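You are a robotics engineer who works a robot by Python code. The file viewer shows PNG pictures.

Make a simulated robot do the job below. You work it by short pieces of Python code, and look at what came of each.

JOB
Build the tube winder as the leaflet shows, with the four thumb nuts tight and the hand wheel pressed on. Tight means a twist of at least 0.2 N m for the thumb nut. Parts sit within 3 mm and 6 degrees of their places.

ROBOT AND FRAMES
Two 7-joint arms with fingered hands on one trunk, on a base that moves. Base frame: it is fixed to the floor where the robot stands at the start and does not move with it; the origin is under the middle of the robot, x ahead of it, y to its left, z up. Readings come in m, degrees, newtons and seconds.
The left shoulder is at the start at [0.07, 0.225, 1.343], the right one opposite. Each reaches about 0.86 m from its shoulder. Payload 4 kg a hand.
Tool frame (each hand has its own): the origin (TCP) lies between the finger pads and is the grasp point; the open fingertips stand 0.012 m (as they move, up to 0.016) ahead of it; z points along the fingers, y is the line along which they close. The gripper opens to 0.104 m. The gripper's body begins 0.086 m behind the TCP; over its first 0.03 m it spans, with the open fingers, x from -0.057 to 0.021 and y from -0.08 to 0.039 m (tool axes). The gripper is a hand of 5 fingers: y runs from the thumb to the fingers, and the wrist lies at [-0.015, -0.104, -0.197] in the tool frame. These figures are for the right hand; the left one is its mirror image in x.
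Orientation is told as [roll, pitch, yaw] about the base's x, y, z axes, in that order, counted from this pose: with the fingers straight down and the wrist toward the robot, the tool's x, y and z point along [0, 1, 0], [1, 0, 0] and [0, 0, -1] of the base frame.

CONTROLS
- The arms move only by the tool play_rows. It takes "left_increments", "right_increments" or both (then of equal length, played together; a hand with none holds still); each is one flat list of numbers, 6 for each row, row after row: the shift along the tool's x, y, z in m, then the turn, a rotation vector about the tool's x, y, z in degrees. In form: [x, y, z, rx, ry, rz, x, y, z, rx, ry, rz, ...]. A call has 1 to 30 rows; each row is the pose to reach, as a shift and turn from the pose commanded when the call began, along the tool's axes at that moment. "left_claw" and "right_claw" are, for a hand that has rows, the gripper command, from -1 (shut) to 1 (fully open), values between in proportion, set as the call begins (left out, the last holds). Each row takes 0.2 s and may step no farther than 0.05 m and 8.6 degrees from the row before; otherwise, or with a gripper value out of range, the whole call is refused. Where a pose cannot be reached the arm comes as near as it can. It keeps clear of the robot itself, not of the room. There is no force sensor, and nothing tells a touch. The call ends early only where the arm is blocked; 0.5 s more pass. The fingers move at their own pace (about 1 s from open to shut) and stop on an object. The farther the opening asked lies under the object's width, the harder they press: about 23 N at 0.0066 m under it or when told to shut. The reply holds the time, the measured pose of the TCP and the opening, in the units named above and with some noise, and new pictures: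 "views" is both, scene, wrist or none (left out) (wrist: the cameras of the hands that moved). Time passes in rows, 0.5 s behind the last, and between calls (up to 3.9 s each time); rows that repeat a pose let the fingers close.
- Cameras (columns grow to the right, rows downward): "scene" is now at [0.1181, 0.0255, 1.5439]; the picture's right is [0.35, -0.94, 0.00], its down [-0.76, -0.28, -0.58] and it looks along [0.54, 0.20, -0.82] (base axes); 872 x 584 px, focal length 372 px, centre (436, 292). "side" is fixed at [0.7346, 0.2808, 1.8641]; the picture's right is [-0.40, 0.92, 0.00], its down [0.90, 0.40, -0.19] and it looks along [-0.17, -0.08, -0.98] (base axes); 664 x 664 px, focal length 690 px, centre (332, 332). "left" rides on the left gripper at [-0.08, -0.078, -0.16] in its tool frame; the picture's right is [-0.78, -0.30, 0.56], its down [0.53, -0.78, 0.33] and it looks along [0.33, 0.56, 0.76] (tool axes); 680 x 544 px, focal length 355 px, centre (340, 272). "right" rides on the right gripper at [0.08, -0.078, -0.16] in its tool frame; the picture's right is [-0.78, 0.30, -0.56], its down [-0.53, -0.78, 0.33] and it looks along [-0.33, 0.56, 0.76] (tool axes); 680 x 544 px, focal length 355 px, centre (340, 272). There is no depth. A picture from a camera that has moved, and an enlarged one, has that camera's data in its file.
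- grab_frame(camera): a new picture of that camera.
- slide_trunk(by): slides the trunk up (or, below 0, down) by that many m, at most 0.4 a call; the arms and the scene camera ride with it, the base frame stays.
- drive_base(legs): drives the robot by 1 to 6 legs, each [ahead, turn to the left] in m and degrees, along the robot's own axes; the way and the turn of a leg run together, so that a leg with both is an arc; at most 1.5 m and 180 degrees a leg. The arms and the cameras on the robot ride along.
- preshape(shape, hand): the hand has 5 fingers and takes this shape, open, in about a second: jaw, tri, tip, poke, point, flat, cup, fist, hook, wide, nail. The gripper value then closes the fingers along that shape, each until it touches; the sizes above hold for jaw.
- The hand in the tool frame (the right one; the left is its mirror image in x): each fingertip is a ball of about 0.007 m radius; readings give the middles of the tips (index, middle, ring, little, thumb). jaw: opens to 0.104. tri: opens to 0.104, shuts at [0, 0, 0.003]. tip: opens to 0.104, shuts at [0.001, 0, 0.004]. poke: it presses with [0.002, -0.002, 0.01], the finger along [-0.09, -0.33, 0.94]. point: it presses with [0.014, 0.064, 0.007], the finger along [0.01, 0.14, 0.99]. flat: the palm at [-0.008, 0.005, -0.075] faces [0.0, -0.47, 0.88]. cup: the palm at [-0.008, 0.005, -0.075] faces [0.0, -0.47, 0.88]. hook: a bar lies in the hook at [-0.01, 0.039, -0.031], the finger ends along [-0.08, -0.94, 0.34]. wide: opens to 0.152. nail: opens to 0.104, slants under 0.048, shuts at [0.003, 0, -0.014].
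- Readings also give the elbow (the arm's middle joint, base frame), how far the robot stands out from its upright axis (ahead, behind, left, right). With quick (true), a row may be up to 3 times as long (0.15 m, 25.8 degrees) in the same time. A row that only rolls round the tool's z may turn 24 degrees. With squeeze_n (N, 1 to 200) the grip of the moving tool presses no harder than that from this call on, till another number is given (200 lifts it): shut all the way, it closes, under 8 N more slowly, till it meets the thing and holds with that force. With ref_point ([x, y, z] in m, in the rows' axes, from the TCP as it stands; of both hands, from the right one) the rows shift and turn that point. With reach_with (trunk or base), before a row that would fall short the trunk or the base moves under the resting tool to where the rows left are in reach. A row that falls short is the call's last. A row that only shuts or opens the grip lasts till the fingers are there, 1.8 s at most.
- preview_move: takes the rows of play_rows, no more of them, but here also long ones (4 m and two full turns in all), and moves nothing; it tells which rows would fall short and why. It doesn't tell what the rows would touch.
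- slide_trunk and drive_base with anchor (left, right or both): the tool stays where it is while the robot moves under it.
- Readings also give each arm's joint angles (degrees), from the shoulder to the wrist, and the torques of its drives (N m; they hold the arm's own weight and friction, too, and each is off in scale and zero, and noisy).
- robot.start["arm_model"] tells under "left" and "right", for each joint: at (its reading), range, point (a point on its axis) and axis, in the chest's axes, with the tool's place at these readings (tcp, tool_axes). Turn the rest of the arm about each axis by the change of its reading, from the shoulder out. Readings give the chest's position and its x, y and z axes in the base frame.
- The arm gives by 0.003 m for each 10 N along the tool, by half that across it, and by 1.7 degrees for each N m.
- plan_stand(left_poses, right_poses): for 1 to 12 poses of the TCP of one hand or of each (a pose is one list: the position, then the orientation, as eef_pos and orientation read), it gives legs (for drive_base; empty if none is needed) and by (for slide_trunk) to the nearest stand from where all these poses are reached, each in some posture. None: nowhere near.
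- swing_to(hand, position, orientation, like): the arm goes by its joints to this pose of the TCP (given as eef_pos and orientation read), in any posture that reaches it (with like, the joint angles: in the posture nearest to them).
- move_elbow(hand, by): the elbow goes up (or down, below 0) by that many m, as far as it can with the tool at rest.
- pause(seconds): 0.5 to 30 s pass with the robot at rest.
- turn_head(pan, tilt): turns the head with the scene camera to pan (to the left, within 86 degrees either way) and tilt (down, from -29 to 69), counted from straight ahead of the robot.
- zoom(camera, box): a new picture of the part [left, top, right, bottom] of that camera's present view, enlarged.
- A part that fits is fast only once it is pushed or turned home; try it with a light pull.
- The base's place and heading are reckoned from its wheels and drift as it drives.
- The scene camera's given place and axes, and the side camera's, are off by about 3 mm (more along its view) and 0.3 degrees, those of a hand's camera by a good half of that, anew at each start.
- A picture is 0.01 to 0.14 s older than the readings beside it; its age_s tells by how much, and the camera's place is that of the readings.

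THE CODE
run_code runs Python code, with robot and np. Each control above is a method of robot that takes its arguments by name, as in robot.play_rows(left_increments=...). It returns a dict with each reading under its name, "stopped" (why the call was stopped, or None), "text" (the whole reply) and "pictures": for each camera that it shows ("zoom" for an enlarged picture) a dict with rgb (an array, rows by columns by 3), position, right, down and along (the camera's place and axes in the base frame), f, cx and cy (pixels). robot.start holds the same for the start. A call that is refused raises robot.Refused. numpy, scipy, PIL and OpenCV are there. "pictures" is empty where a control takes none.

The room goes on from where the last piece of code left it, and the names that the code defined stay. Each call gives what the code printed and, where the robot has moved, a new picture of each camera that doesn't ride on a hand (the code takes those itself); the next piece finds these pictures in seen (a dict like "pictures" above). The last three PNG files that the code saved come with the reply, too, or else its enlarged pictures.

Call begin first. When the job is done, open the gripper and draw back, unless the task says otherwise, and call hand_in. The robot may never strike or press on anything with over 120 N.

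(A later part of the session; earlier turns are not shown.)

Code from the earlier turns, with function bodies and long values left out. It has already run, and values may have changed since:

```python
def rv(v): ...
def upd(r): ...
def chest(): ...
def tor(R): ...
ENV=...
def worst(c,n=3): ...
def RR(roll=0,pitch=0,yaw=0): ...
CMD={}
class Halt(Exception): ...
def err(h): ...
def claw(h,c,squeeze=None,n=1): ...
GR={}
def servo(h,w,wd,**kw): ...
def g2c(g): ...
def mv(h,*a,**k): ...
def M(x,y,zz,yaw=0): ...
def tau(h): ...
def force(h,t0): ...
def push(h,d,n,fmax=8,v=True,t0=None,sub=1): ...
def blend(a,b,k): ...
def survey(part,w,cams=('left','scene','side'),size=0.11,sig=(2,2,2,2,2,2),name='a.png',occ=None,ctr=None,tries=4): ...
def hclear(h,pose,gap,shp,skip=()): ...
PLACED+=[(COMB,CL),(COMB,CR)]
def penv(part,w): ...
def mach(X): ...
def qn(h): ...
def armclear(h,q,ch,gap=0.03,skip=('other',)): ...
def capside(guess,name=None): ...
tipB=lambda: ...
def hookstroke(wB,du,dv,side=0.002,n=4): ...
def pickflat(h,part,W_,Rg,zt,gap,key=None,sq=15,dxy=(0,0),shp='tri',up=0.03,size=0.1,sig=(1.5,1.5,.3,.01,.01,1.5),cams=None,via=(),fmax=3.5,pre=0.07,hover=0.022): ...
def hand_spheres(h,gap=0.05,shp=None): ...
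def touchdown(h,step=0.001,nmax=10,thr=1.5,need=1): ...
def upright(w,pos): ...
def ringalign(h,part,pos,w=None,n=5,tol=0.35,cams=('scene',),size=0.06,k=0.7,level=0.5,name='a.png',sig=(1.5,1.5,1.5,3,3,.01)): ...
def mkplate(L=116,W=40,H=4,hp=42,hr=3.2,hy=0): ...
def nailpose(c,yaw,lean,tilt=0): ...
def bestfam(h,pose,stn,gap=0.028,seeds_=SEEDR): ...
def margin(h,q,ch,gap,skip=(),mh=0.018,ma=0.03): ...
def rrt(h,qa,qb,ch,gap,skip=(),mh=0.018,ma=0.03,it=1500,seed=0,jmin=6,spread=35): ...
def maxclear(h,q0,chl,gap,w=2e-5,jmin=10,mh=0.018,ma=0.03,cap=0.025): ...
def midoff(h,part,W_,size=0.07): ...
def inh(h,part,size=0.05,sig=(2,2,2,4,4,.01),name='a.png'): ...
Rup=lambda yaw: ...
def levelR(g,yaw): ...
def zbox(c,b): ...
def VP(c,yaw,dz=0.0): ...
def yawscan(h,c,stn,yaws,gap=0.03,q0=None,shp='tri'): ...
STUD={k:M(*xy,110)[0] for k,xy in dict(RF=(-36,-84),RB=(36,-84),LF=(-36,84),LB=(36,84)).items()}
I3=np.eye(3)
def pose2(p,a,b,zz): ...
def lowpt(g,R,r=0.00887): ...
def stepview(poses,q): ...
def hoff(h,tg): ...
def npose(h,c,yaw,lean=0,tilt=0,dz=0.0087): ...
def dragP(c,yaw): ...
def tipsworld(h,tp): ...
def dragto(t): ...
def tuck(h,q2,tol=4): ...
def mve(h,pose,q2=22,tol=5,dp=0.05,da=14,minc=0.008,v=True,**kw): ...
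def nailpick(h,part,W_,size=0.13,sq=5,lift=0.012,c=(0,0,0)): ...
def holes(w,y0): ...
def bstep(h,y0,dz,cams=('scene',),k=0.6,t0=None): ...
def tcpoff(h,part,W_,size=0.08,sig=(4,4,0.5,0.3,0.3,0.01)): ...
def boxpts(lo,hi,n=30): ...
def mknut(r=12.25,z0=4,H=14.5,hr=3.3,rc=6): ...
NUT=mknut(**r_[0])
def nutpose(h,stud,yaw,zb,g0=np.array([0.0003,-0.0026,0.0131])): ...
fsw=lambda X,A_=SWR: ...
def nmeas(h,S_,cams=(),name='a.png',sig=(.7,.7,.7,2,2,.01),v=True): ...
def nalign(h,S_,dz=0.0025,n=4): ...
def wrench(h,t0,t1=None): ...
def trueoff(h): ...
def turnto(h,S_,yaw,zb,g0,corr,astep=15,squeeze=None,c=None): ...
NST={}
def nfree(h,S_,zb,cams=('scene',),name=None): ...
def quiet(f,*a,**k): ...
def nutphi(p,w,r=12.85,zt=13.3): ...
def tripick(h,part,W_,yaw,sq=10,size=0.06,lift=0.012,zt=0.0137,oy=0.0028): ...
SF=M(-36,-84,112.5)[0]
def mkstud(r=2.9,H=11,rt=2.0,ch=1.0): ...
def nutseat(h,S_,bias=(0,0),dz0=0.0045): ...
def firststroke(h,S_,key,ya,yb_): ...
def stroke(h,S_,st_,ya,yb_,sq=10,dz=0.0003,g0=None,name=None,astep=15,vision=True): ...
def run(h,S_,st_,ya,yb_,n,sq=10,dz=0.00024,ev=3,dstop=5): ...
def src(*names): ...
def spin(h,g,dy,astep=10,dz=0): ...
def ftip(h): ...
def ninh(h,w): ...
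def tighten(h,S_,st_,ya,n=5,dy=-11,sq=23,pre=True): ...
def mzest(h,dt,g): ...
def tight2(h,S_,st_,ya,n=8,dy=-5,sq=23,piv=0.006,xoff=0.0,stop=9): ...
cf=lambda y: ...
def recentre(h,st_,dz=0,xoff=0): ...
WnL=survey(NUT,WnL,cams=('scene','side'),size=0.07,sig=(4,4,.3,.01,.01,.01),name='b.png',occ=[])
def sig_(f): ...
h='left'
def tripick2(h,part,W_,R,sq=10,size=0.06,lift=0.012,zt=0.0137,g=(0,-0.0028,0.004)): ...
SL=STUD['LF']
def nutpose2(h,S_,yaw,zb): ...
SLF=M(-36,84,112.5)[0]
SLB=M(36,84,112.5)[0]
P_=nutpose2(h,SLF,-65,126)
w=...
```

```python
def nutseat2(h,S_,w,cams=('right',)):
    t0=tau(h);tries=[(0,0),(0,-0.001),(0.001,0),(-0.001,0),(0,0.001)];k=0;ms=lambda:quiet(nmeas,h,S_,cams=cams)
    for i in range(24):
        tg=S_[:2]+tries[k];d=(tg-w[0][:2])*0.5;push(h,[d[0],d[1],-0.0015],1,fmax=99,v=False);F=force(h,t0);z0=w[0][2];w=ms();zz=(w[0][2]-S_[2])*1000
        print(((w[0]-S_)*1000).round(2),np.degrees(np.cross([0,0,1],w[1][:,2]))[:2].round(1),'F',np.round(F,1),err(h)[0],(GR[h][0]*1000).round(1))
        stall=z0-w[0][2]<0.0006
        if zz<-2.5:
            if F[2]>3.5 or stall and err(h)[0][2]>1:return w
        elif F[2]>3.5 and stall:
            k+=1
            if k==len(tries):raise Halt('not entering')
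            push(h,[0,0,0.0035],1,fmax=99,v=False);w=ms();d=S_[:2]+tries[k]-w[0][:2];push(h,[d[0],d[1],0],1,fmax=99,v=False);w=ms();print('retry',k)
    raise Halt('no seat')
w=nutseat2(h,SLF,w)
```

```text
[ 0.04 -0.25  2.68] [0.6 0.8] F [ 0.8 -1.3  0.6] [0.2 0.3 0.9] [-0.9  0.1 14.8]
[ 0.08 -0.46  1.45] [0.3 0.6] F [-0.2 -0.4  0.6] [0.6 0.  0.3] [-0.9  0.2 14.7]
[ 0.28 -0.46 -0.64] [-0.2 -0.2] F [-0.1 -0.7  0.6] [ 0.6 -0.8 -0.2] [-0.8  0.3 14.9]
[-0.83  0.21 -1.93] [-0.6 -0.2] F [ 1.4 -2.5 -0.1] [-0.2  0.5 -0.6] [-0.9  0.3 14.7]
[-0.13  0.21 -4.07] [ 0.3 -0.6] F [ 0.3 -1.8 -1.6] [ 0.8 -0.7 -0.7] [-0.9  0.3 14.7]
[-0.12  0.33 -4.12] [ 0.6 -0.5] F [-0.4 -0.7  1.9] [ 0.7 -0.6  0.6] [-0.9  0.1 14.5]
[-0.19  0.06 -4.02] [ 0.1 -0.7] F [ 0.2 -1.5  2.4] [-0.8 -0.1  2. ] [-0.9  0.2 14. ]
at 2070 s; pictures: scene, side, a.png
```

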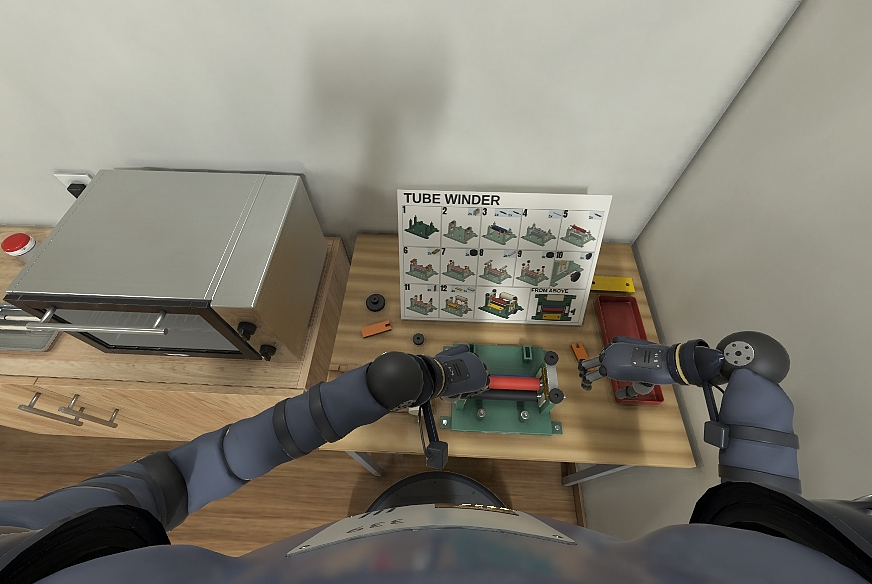

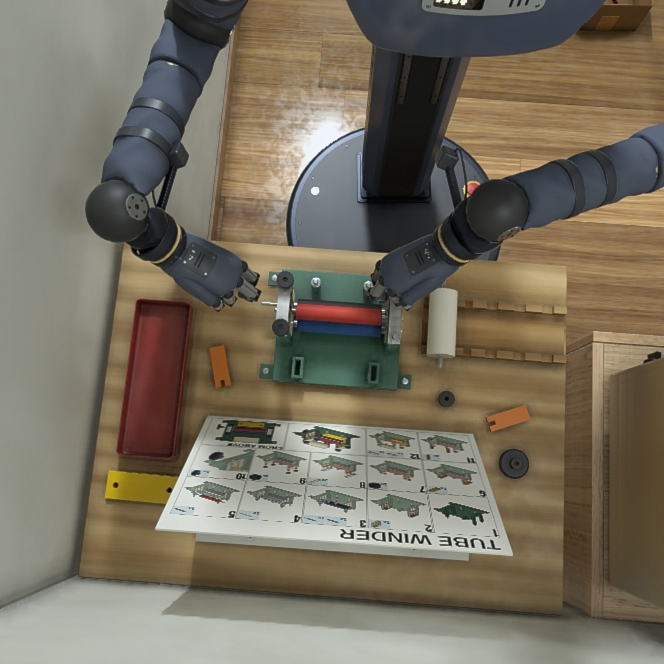

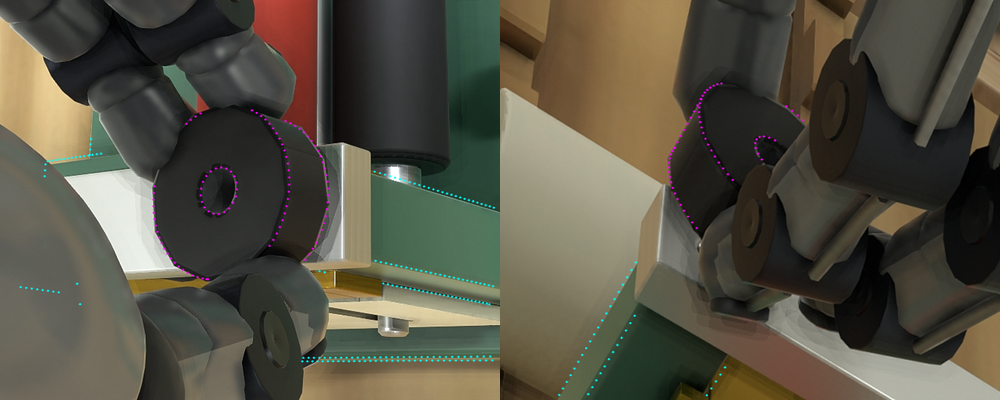

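```python
def firststroke2(h,S_,key,dy=-80,g0=(-0.0002,-0.0012,0.0130)):
    w=quiet(nmeas,h,S_,name=None);spin(h,GR[h][0],dy,astep=10,dz=0.0003);w=nmeas(h,S_,name=None)
    claw(h,g2c(0.040),n=2);w=nfree(h,S_,w[0][2],cams=('right',),name='a.png');print(mach(w[0]),qn(h).round());co=quiet(trueoff,h)
    NST[key]=dict(g0=np.array(g0),zb=w[0][2],ca=co*[1,1,0],cb=co,n=1,phi=nutphi(survey.pics[0],w)[0],w=w);print(co*1000)
firststroke2(h,SLF,'LF')
```

```text
gfit [-44.4  84.8 866.7] [  1.14  -0.24 -54.86] scores [0.69, 0.69, 0.69] final 0.69
  nut off [ 0.51  0.42 -3.88] tilt [ 0.5 -1.1] inhand [-1.1 -0.2 14.3] err [ 0.6 -1.7  1.2]
gfit [-44.9  84.4 866.1] [-0.57  0.85 -0.  ] scores [0.67, 0.67] final 0.67
[-36.  84. 108.] [ 45.  16. -80.  89.  84. -74. -88.]
[-2.0832  0.6832  0.197 ]
at 2074 s; pictures: scene, side, a.png
```

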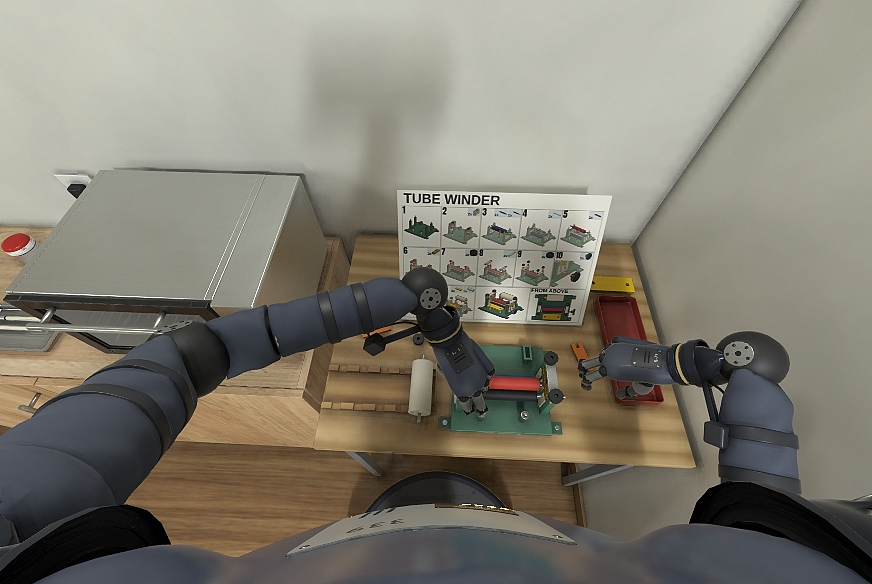

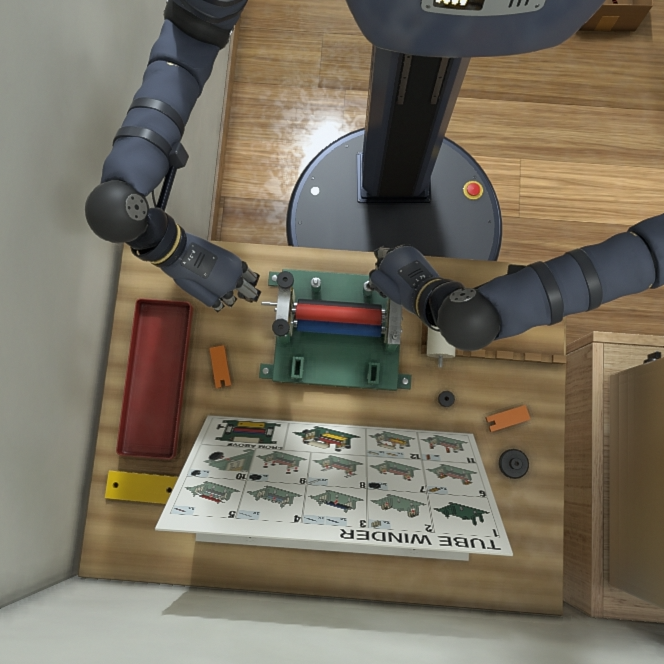

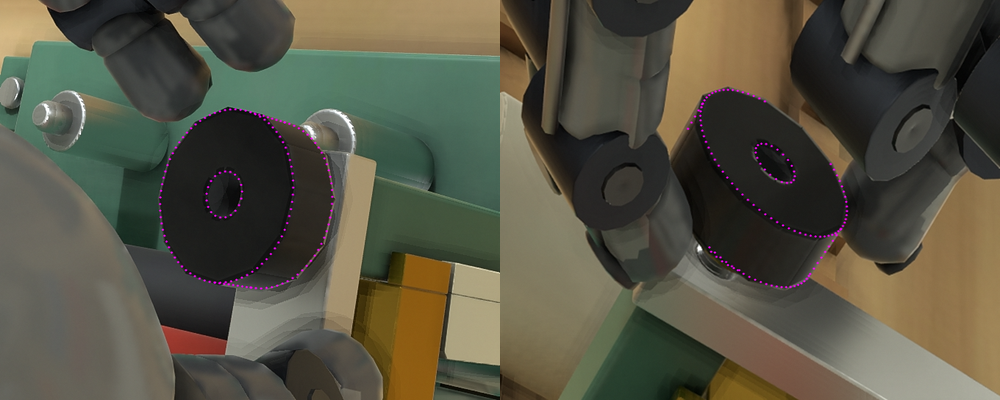

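```python
def nfree(h,S_,zb,cams=None,name=None):
    cams=(('scene',) if h=='right' else ('right',)) if cams is None else cams
    return survey(NUT,(np.array([S_[0],S_[1],zb]),I3),cams=(h,)+cams,size=0.06,sig=(.6,.6,.8,1.5,1.5,.01),name=name,tries=2)
st_=NST['LF'];run(h,SLF,st_,-55,-150,3,ev=1,dz=0.00026);print(qn(h).round(),st_['ca']*1000,st_['cb']*1000,ftip(h))
```

```text
2 gap 0.0167 0.0152 F [-3.1 -1.5  0.3] Mz 0.2 t7 -0.01 thumb 0.0 q2 10.0 z 107.9 xy [-0.2 -0.3] phi 9.2 (was 9.7)
3 gap 0.0184 0.0163 F [-1.7 -0.   0.3] Mz -0.05 t7 0.03 thumb -0.2 q2 10.0 z 107.6 xy [-0.2 -0.2] phi 7.5 (was 9.2)
4 gap 0.0174 0.0182 F [-0.4  2.   0.9] Mz 0.2 t7 -0.02 thumb 0.4 q2 10.0 z 107.4 xy [-0.2 -0.3] phi 8.5 (was 7.5)
[ 50.  10. -86.  82.  89. -78. -88.] [-0.9591 -0.9402 -0.3736] [-1.9716  1.0168  0.9583] [[-8.4, 25.8, 3.5], [8.5, 26.5, 4.1], [0.1, -27.7, 2.9]]
at 2096 s; pictures: scene, side, a.png
```

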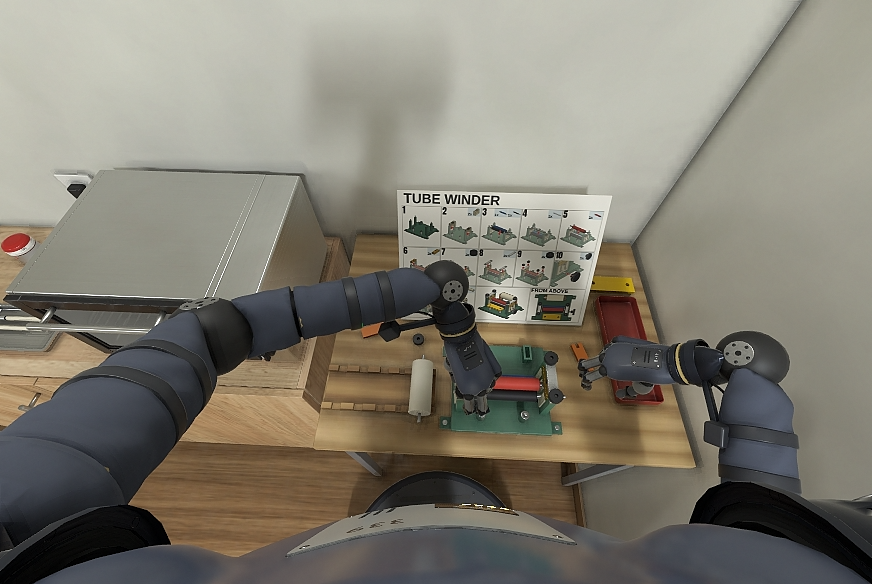

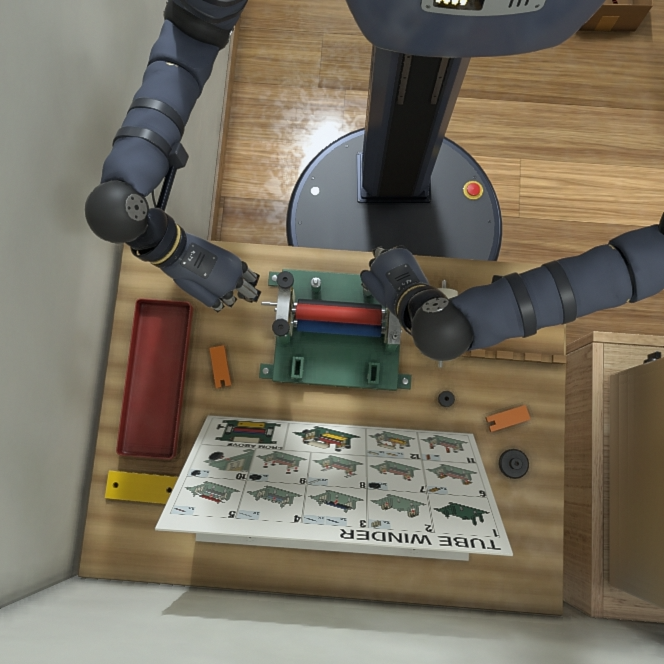

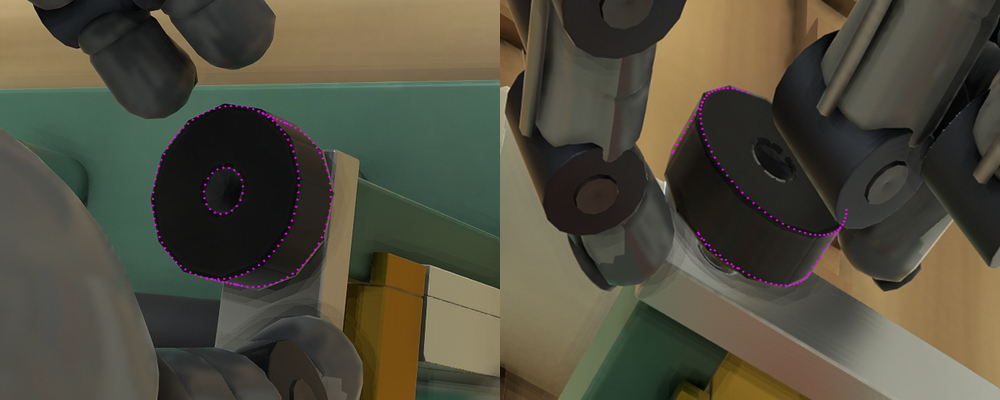

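```python
run(h,SLF,st_,-55,-150,9,ev=3,dz=0.00025,dstop=4);print(qn(h).round(),armclear(h,qn(h),chest()))
```

```text
5 gap 0.0182 0.0176 F [-2.1  1.   2.6] Mz 0.43 t7 0.0 thumb -0.0 q2 10.0 
6 gap 0.0191 0.0175 F [0.4 0.3 2.1] Mz -0.12 t7 -0.05 thumb 1.8 q2 10.0 
7 gap 0.0184 0.0186 F [1.1 0.3 2.5] Mz 0.07 t7 0.02 thumb 1.6 q2 10.0 z 106.6 xy [-0.2 -0.2] phi 9.9 (was None)
8 gap 0.0187 0.0171 F [ 1.2 -1.1  2.8] Mz -0.18 t7 -0.06 thumb 2.1 q2 10.0 
9 gap 0.0169 0.0173 F [ 0.1 -1.6  1.8] Mz 0.14 t7 0.05 thumb 1.2 q2 10.0 
10 gap 0.0161 0.0142 F [-1.   4.5  2.7] Mz 0.23 t7 -0.04 thumb 0.6 q2 10.0 z 105.8 xy [-0.2 -0.2] phi 7.9 (was None)
11 gap 0.0182 0.0153 F [ 4.7 -1.1  1.2] Mz -0.26 t7 -0.04 thumb 1.0 q2 9.0 
12 gap 0.0192 0.0178 F [-1.2  2.3  1.8] Mz 0.29 t7 0.02 thumb -0.1 q2 10.0 
13 gap 0.0179 0.016 F [ 3.6 -5.2 -0.6] Mz -0.33 t7 0.08 thumb -0.3 q2 10.0 z 105.2 xy [-0.1 -0.2] phi 7.3 (was None)
[ 60.  10. -99.  82. 100. -68. -89.] (0.078, 'torso', 'up3')
at 2159 s; pictures: scene, side, a.png
```

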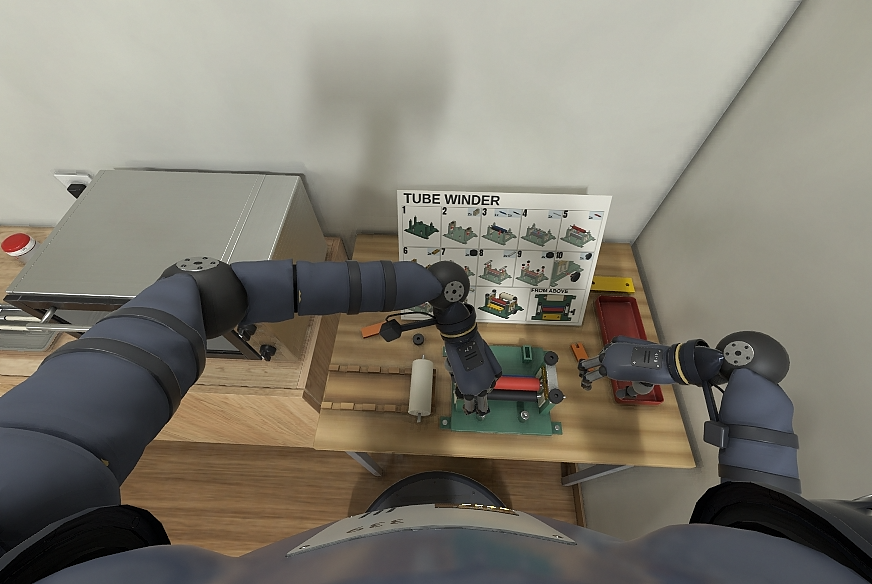

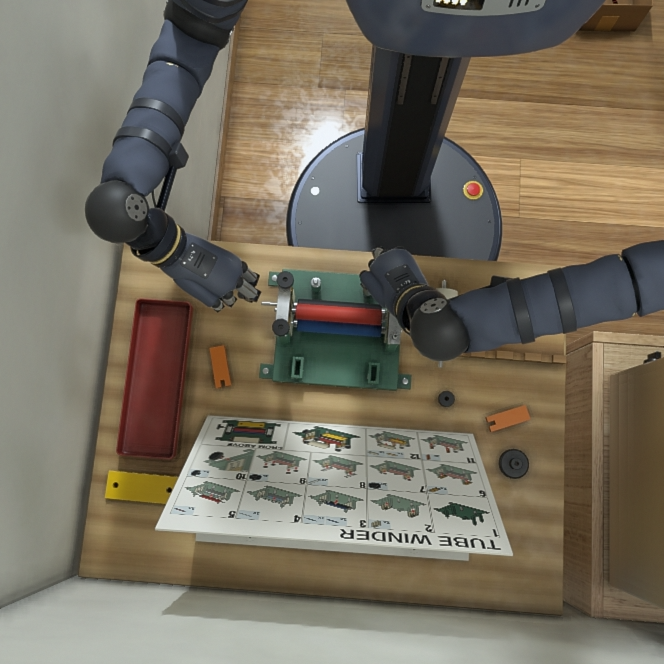

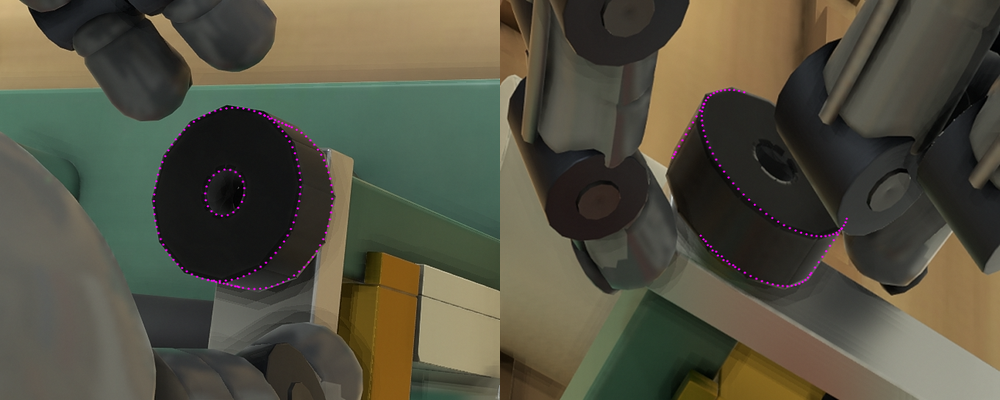

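```python
st_['g0']=np.array([-0.0002,-0.0012,0.0135])
upd(robot.move_elbow(hand='left',by=-0.05));print(qn(h).round())
run(h,SLF,st_,-55,-150,6,ev=2,dz=0.00022,dstop=4);print(qn(h).round(),armclear(h,qn(h),chest()))
```

```text
[ 49.  10. -85.  82.  88. -79. -89.]
14 gap 0.0181 0.0165 F [-1.4  2.6  2.1] Mz 0.3 t7 -0.04 thumb 0.1 q2 10.0 
15 gap 0.0178 0.0178 F [1.3 2.4 0. ] Mz -0.01 t7 0.01 thumb -0.0 q2 10.0 z 104.6 xy [-0.1 -0.3] phi 7.2 (was None)
16 gap 0.0175 0.0173 F [-0.1 -2.1  1.9] Mz 0.28 t7 -0.02 thumb 2.2 q2 10.0 
17 gap 0.0183 0.0166 F [ 0.5 -2.2  1.8] Mz 0.49 t7 -0.14 thumb 3.2 q2 10.0 z 104.4 xy [-0.1 -0.3] phi 10.5 (was None)
18 gap 0.0235 0.0158 F [-7.2 11.9  3.8] Mz 0.19 t7 -0.55 thumb 8.0 q2 10.0 
z [-36.1  83.7 104.4] 10.4
[ 56.  10. -95.  82.  96. -72. -89.] (0.075, 'torso', 'up3')
at 2194 s; pictures: scene, side, a.png
```

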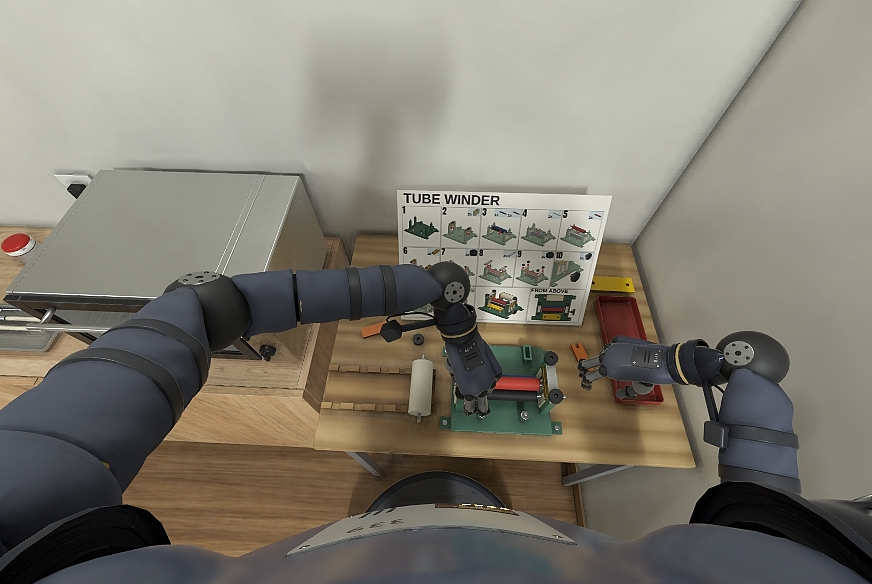

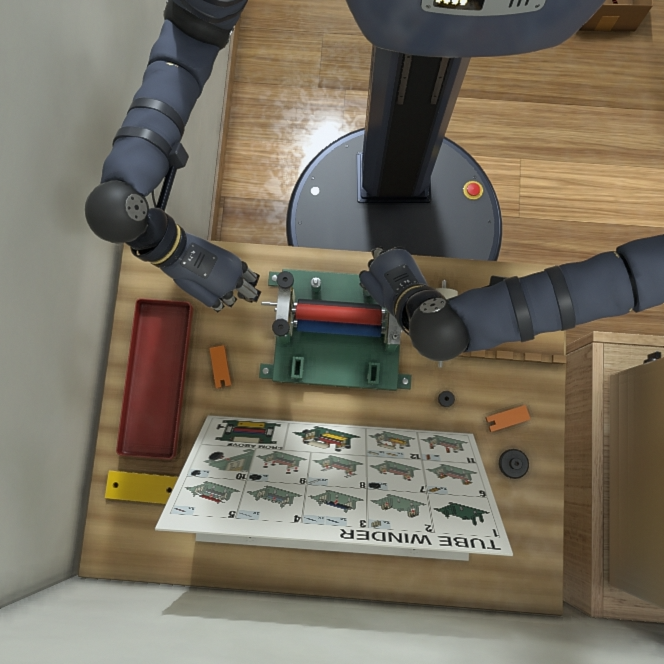

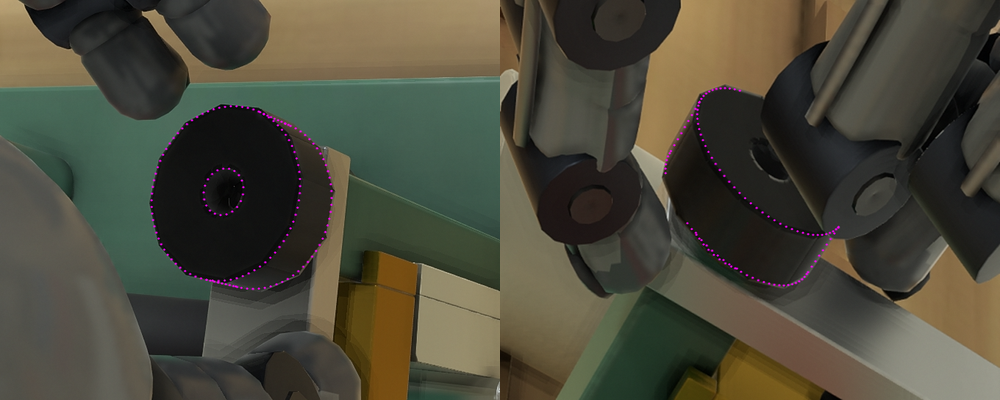

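```python
WNLF=(np.r_[SLF[:2],M(0,0,104.0)[0][2]],I3)
cf=lambda y:st_['ca']*[1,1,0]
turnto(h,SLF,-110,st_['zb'],st_['g0'],cf)
mv(h,d=[0,0,0.03],free=False,check=False,v=False)
PLACED.append((NUT,WNLF));ENV['NutLF']=penv(NUT,WNLF)
upd(robot.move_elbow(hand='left',by=-0.04));claw(h,g2c(0.038),n=1)
Rp=RR(0,0,-80)
mve(h,(WnL[0]+[-0.03,-0.01,0.15],Rp),q2=20,tol=6)
mve(h,(WnL[0]+[0,0,0.05],Rp),q2=14,tol=6,minc=0.005)
w=tripick2(h,NUT,WnL,Rp,zt=0.0137,g=(0,-0.0005,0.004));print(np.degrees(np.cross([0,0,1],w[1][:,2])))
```

```text
left [0.072  0.1697 0.9084] [ -0.  -0. -80.] q [ 28.  22. -46.  96.  60. -71. -42.] (0.073, 'torso', 'up3') [(0.0608, 'postL', 26), (0.0648, 'BarL', 26)] err [ 1.1  1.5 -1.2]
left [0.102  0.1793 0.8085] [ -0.  -0. -80.] q [ 24.  12. -38.  73.  56. -66. -63.] (0.046, 'torso', 'up3') [(0.0287, 'nutL', 26), (0.0349, 'leaf', 43)] err [ 1.2 -2.  -0.2]
gfit [101.6 179.4 758.7] [-0.04 -0.09 -0.  ] scores [0.69, 0.69, 0.69, 0.69, 0.69, 0.69] final 0.69
true-cmd [-0.8 -1.  -0.6]
tcp-part [-0.7 -1.5 29.5] [-0.  -0.   0.4]
gfit [101.7 179.5 758.7] [ 0.02 -0.01 -0.  ] scores [0.67, 0.67, 0.67, 0.66, 0.66, 0.66] final 0.67
true-cmd [-1.1 -1.4  0.1]
tcp-part [-0.3 -0.8 19.3] [ 0.1 -0.3  0.2]
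gfit [101.6 179.6 758.8] [-0.04 -0.06 -0.  ] scores [0.68, 0.68, 0.68, 0.68, 0.68, 0.68] final 0.67
true-cmd [-1.3 -0.9  0.1]
tcp-part [-0.2 -0.1 13.2] [-0.4  0.6  0.5]
gap 0.0197 [[-8.0, 14.8, 3.4], [8.5, 14.0, 4.8], [-0.8, -17.3, 2.8]] [-0.3  0.5  0.3]
gfit [101.  180.5 758.6] [-0.  0. -0.] scores [0.62, 0.62, 0.62, 0.62, 0.62, 0.61] final 0.6
true-cmd [-0.6 -2.   0.2]
gfit [101.  180.3 771.1] [ 2.18  1.54 -0.06] scores [0.66, 0.66, 0.65, 0.65, 0.65] final 0.65
inh [-0.8 -1.6 12.7] axis [ 0.019  0.035 -0.999] moved [-0.5 -0.3 -0.5] [ 2.4 -1.3  0. ] gap 0.0195
[ 2.1793  1.5392 -0.    ]
at 2212 s; pictures: scene, side, a.png
```

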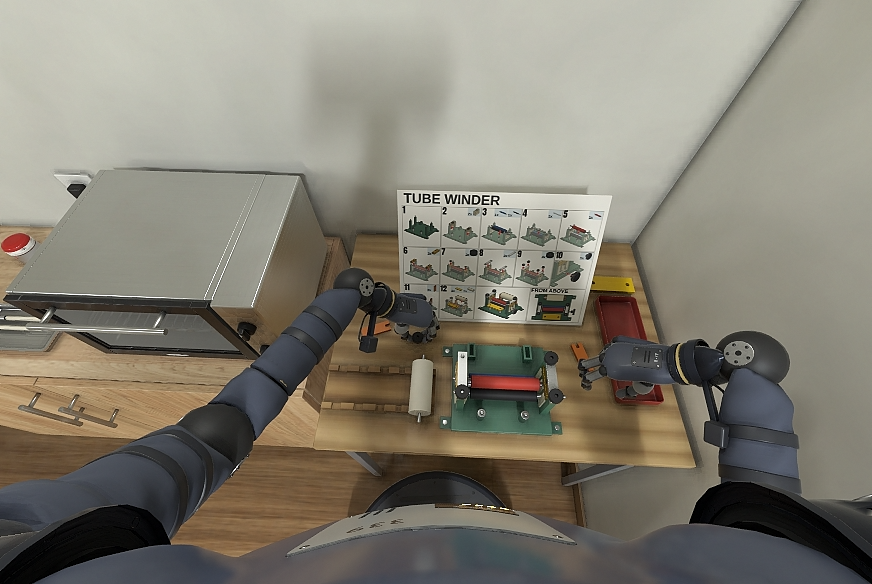

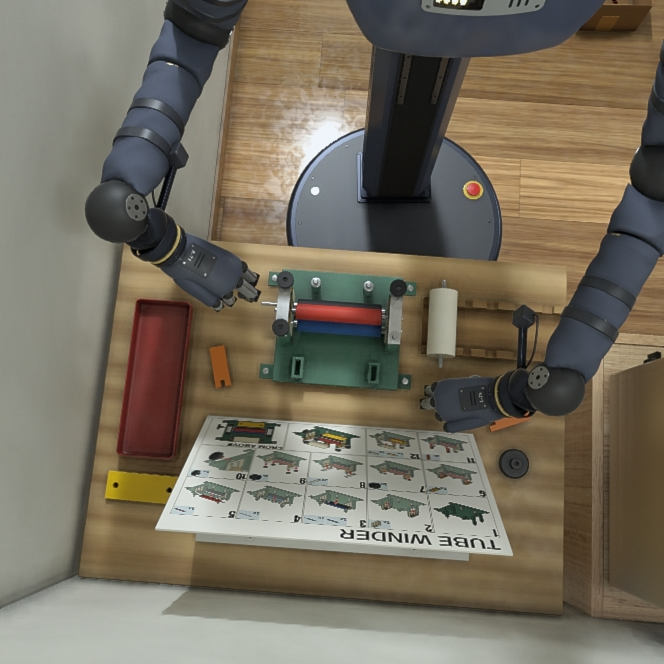

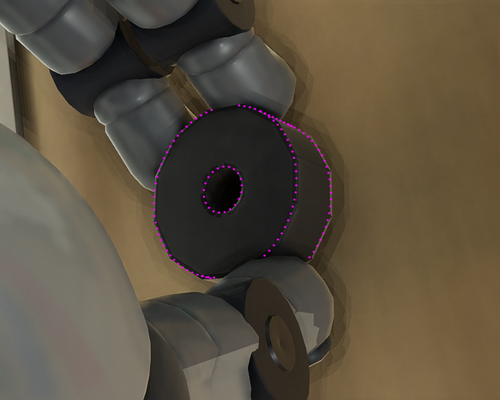

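```python
ENV.pop('nutL')
mv(h,d=[0,0,0.05],step=0.012,minc=0.003,v=False)
mve(h,(CMD[h][0]+[-0.02,0,0.09],CMD[h][1]),q2=20,tol=6)
P_=nutpose2(h,SLB,-65,140);mve(h,P_,q2=17,tol=4)
P_=nutpose2(h,SLB,-65,126);mv(h,*P_,v=False,minc=0.002)
w=nmeas(h,SLB,cams=('right',),sig=(1.5,1.5,1.5,3,3,.01))
for i in range(5):
    dz=0.007 if i<1 else 0.0045
    d=w[0]-SLB-[0,0,dz];tl=np.degrees(np.cross([0,0,1],w[1][:,2]))[:2]
    if i>1 and np.abs(d[:2]).max()<0.0004 and np.abs(tl).max()<1.2:break
    servo(h,w,(w[0]-d*(1 if i<2 else 0.7),blend(w,upright(w,SLB),0.9 if np.abs(tl).max()>1 else 0)[1]),v=False);w=nmeas(h,SLB,cams=('right',),sig=(1,1,1,2.5,2.5,.01))
print(tor(CMD[h][1]),GR[h][1][:,2])
```

```text
left [0.0829 0.1802 0.9237] [  0.    0.1 -80. ] q [ 32.  25. -49.  96.  63. -70. -40.] (0.083, 'torso', 'up3') [(0.0875, 'postL', 26), (0.0917, 'BarL', 26)] err [-0.5  0.5  0.5]
left [0.028  0.0839 0.9109] [  1.1  -2.  -65. ] q [ 18.  13. -49. 106.  33. -68. -17.] (0.041, 'torso', 'up3') [(0.0287, 'postL', 19), (0.0388, 'BarL', 19)] err [ 0.  -0.3 -0.1]
gfit [ 25.8  84.  883.6] [-1.97 -0.42 14.98] scores [0.63, 0.63, 0.62] final 0.61
  nut off [-1.27 -0.72 13.09] tilt [-1.8 -0.9] inhand [-1.1 -1.8 12.6] err [0.1 0.4 0.3]
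gfit [ 27.5  83.8 878. ] [-0.53 -0.32 15.  ] scores [0.63, 0.62, 0.62] final 0.63
  nut off [ 0.47 -0.9   7.46] tilt [-0.4 -0.4] inhand [-1.  -1.7 12.7] err [-0.1 -0.2  0.1]
gfit [ 27.   85.1 874.3] [-0.44 -2.89 14.99] scores [0.6, 0.59, 0.59] final 0.6
  nut off [-0.05  0.39  3.74] tilt [ 0.3 -2.9] inhand [-0.3 -1.8 13.2] err [ 0.4 -0.9 -0. ]
gfit [ 27.5  85.  874.8] [ 0.34 -0.88 14.94] scores [0.64, 0.63, 0.62] final 0.63
  nut off [0.39 0.31 4.24] tilt [ 0.6 -0.8] inhand [-0.1 -1.8 13.3] err [-0.5 -0.2 -0.3]
[ -1.4609   0.6097 -65.0297] [-0.0404 -0.0102 -0.9991]
at 2224 s; pictures: scene, side, a.png
```

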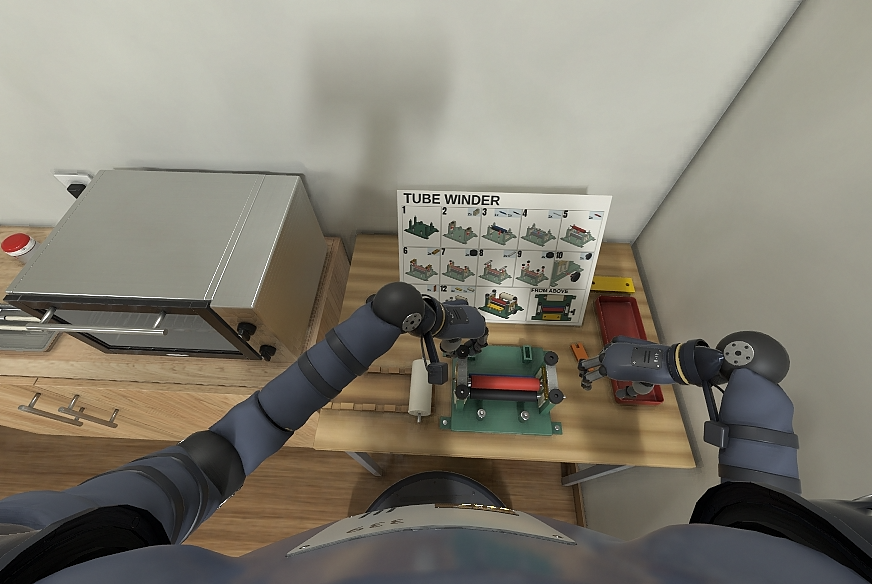

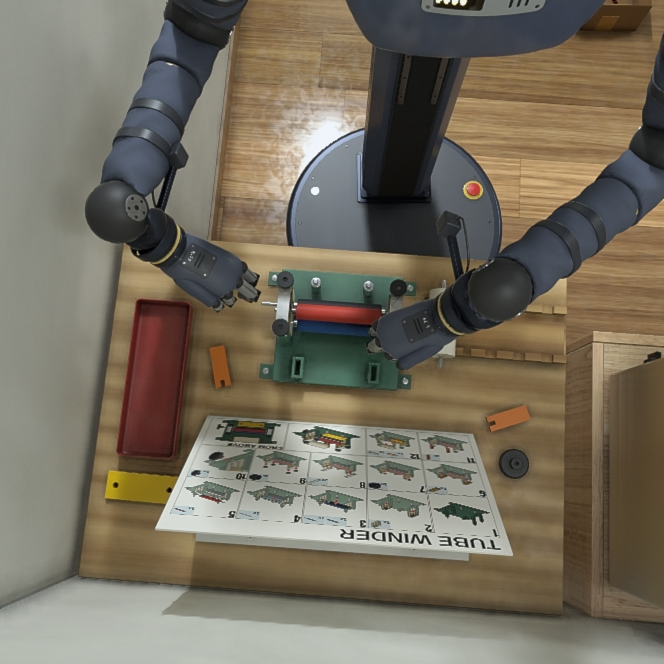

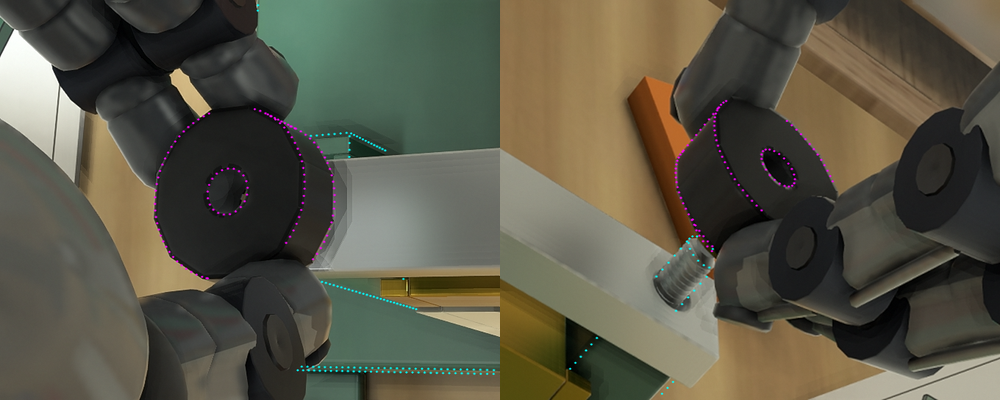

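```python
w=nutseat2(h,SLB,w)
if (w[0][2]-SLB[2])<-0.0035:firststroke2(h,SLB,'LB',dy=-75)
```

```text
[0.79 0.02 2.42] [ 1.5 -0.1] F [ 0.9 -1.3  1.5] [ 0.5 -0.7  0.9] [ 0.1 -1.6 13.6]
[0.34 0.01 0.37] [1.4 0.2] F [-0.6  0.8  0.6] [ 0.3 -1.  -0.9] [ 0.1 -1.6 13.8]
[-0.65 -0.45 -0.39] [0.9 0.2] F [ 1.4 -1.4  0.8] [-0.  -1.6  0.4] [ 0.  -1.6 13.6]
[ 0.22 -0.51 -1.96] [ 0.6 -0.1] F [ 2.7 -1.5  0.2] [ 0.4 -0.3 -1. ] [ 0.1 -1.5 13.6]
[-0.29  0.08 -2.84] [-0.  1.] F [-0.1 -1.4  1.2] [-0.5 -1.2  0.3] [-0.5 -1.3 13.3]
[-0.09 -0.2  -4.38] [-0.5 -0.6] F [ 0.  -0.7  2. ] [ 0.6 -0.3 -1.2] [-0.5 -1.2 13.2]
[-0.1  -0.25 -4.31] [-0.8 -0.7] F [-0.2  0.7  3.1] [ 0.5 -0.5 -0. ] [-0.6 -1.3 12.8]
[-0.   -0.14 -4.39] [-0.6 -1. ] F [ 0.8 -2.   3.8] [ 0.  -0.6  2.5] [-0.5 -1.4 12.3]
gfit [ 27.2  85.1 866.6] [  0.69   0.08 -59.47] scores [0.67, 0.66, 0.66] final 0.66
  nut off [ 0.1   0.38 -3.93] tilt [ 0.4 -0.6] inhand [ 0.3 -1.7 11.9] err [ 1.9 -2.3  2.3]
gfit [ 27.1  84.7 865.9] [-1.02  0.33 -0.  ] scores [0.68, 0.68] final 0.68
[ 36.   84.  107.8] [ 42.   3. -63.  68.  74. -90. -91.]
[-1.8426  0.6652  0.2609]
at 2232 s; pictures: scene, side, a.png
```

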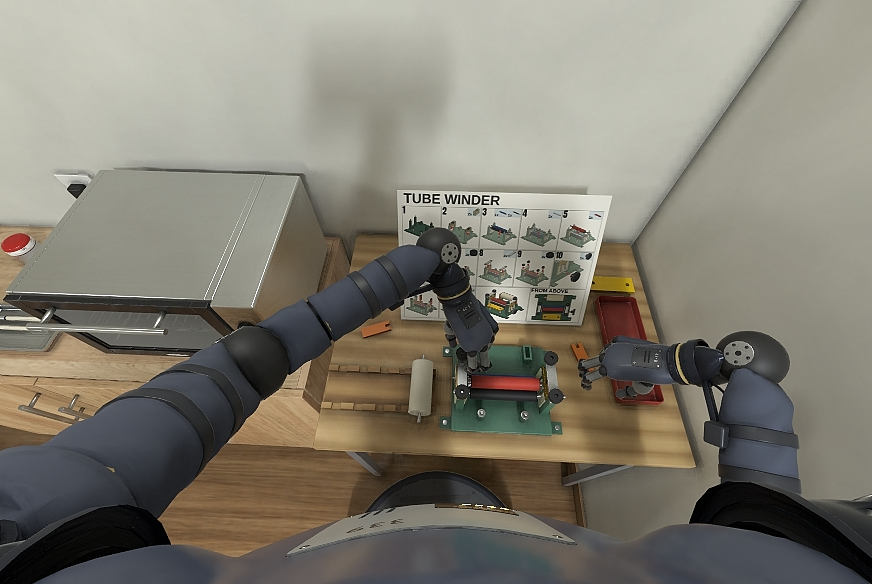

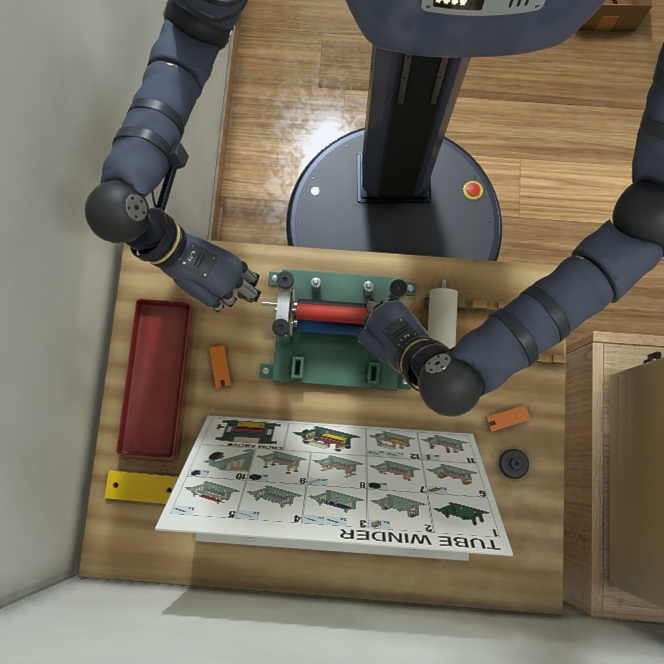

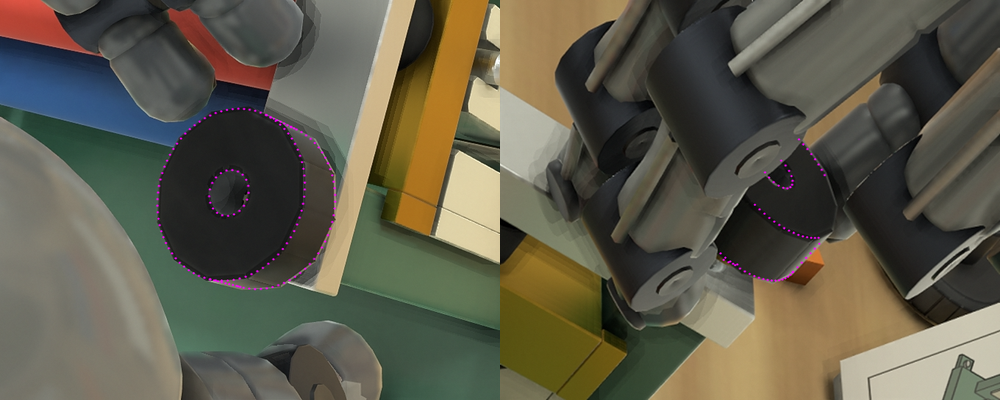

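```python
st_=NST['LB'];st_['g0']=np.array([-0.0002,-0.0012,0.0134])
print(worst(hclear(h,nutpose(h,SLB,-145,104,st_['g0']),0.04,'tri',('postL','BarL')),4))
run(h,SLB,st_,-52,-145,9,ev=3,dz=0.00025,dstop=4);print(qn(h).round(),armclear(h,qn(h),chest()))
```

```text
[(0.0107, 'spL', 26), (0.0155, 'capL', 26), (0.0235, 'NutLF', 27), (0.0285, 'red', 26)]
2 gap 0.0168 0.0152 F [-2.7 -1.8  1.1] Mz 0.12 t7 0.0 thumb -0.1 q2 3.0 
3 gap 0.017 0.0157 F [-3.8 -0.7  1.4] Mz 0.28 t7 0.03 thumb -1.6 q2 3.0 
4 gap 0.0137 0.0148 F [-3.5 -1.6  0.8] Mz -0.04 t7 -0.07 thumb -0.7 q2 3.0 z 107.2 xy [-0.8  0.1] phi 28.9 (was None)
5 gap 0.0163 0.0153 F [ 0.  -4.4 -0.9] Mz -0.08 t7 -0.01 thumb 0.0 q2 4.0 
6 gap 0.0151 0.0131 F [-0.8 -3.3  0.3] Mz 0.04 t7 0.06 thumb -0.4 q2 4.0 
7 gap 0.0156 0.0157 F [-2.8 -0.3  0.7] Mz 0.37 t7 0.02 thumb 0.4 q2 4.0 z 106.4 xy [ 0.  -0.1] phi 27.8 (was None)
8 gap 0.0172 0.0167 F [-2.2  0.3  1.7] Mz 0.0 t7 -0.13 thumb 0.1 q2 4.0 
9 gap 0.0161 0.016 F [ 0.6 -2.7 -2.6] Mz -0.0 t7 0.17 thumb -0.6 q2 4.0 
10 gap 0.0156 0.015 F [-3.8  2.8  0.2] Mz 0.52 t7 -0.04 thumb -0.7 q2 5.0 z 105.8 xy [-0.7  0. ] phi 28.2 (was None)
[ 50.   5. -77.  66.  88. -83. -95.] (0.06, 'torso', 'up3')
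at 2293 s; pictures: scene, side, a.png
```

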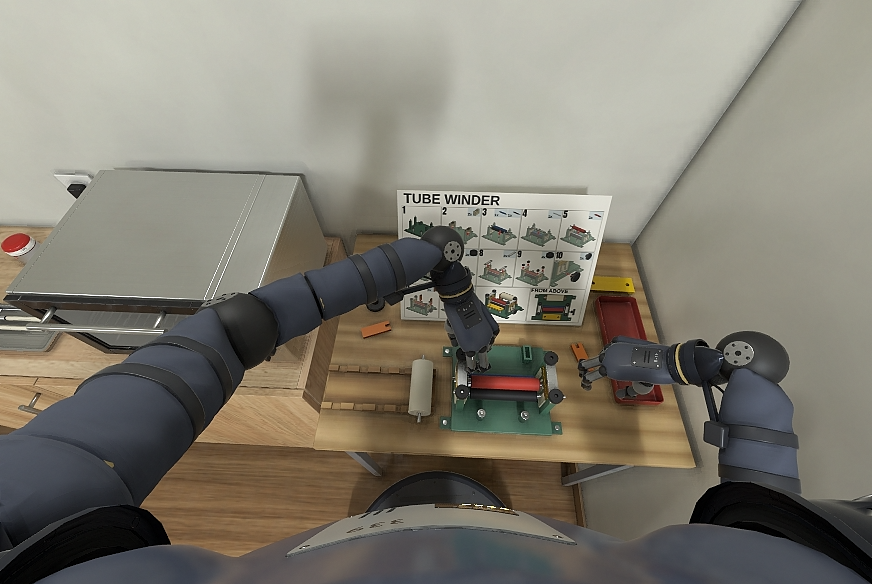

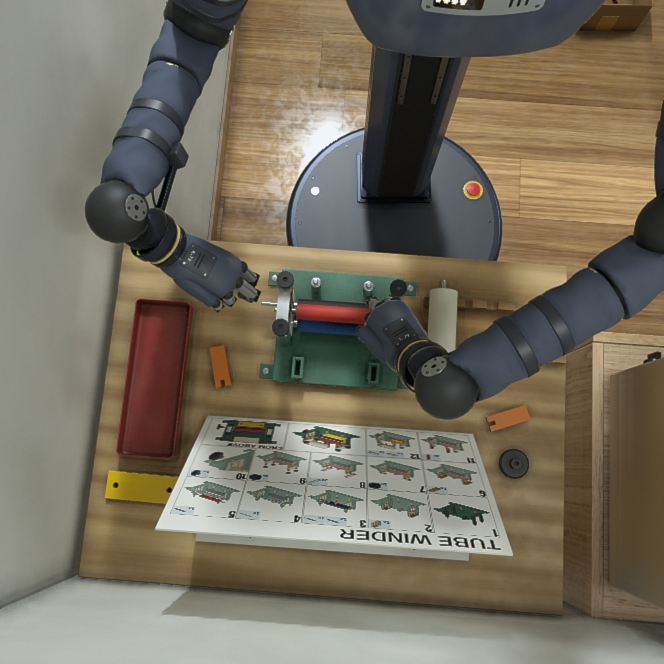

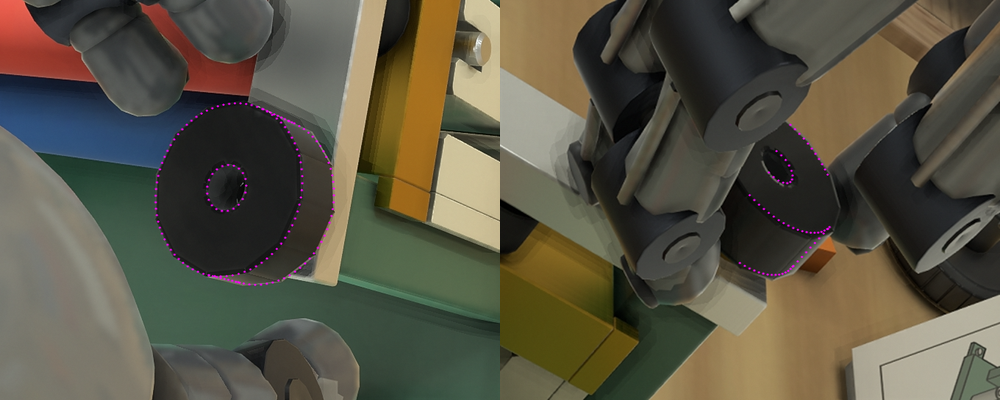

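```python
run(h,SLB,st_,-52,-145,10,ev=3,dz=0.00023,dstop=4);print(qn(h).round(),armclear(h,qn(h),chest()))
```

```text
11 gap 0.0182 0.0179 F [-0.8  1.5  0.8] Mz 0.68 t7 0.14 thumb 0.5 q2 5.0 
12 gap 0.0187 0.0164 F [-0.7  3.4  1.8] Mz 0.4 t7 0.13 thumb -0.4 q2 5.0 
13 gap 0.0153 0.0157 F [ 4.1 -1.5  0.8] Mz -0.23 t7 0.09 thumb 0.2 q2 5.0 z 105.0 xy [ 0.  -0.2] phi 0.4 (was None)
14 gap 0.0172 0.0159 F [-0.6  1.8  2.6] Mz 0.21 t7 -0.08 thumb 0.6 q2 6.0 
15 gap 0.0155 0.013 F [  3.4 -12.   -3.5] Mz 0.67 t7 0.28 thumb 1.9 q2 6.0 
16 gap 0.0187 0.0173 F [-2.9  7.4  3.8] Mz 0.55 t7 -0.1 thumb 3.8 q2 6.0 z 104.3 xy [-0.2 -0. ] phi 27.2 (was None)
17 gap 0.0166 0.0146 F [  6.6 -13.4  -4.8] Mz 0.78 t7 0.42 thumb 2.4 q2 6.0 
18 gap 0.0165 0.0159 F [  6.9 -16.2  -4.4] Mz 0.61 t7 0.51 thumb -3.0 q2 6.0 
19 gap 0.0177 0.0136 F [ 4.9 -7.2 -1.8] Mz 0.55 t7 0.53 thumb -4.1 q2 6.0 z 104.3 xy [-0.8  0.1] phi 16.7 (was None)
[ 57.   6. -89.  66.  99. -75. -96.] (0.069, 'torso', 'up3')
at 2353 s; pictures: scene, side, a.png
```

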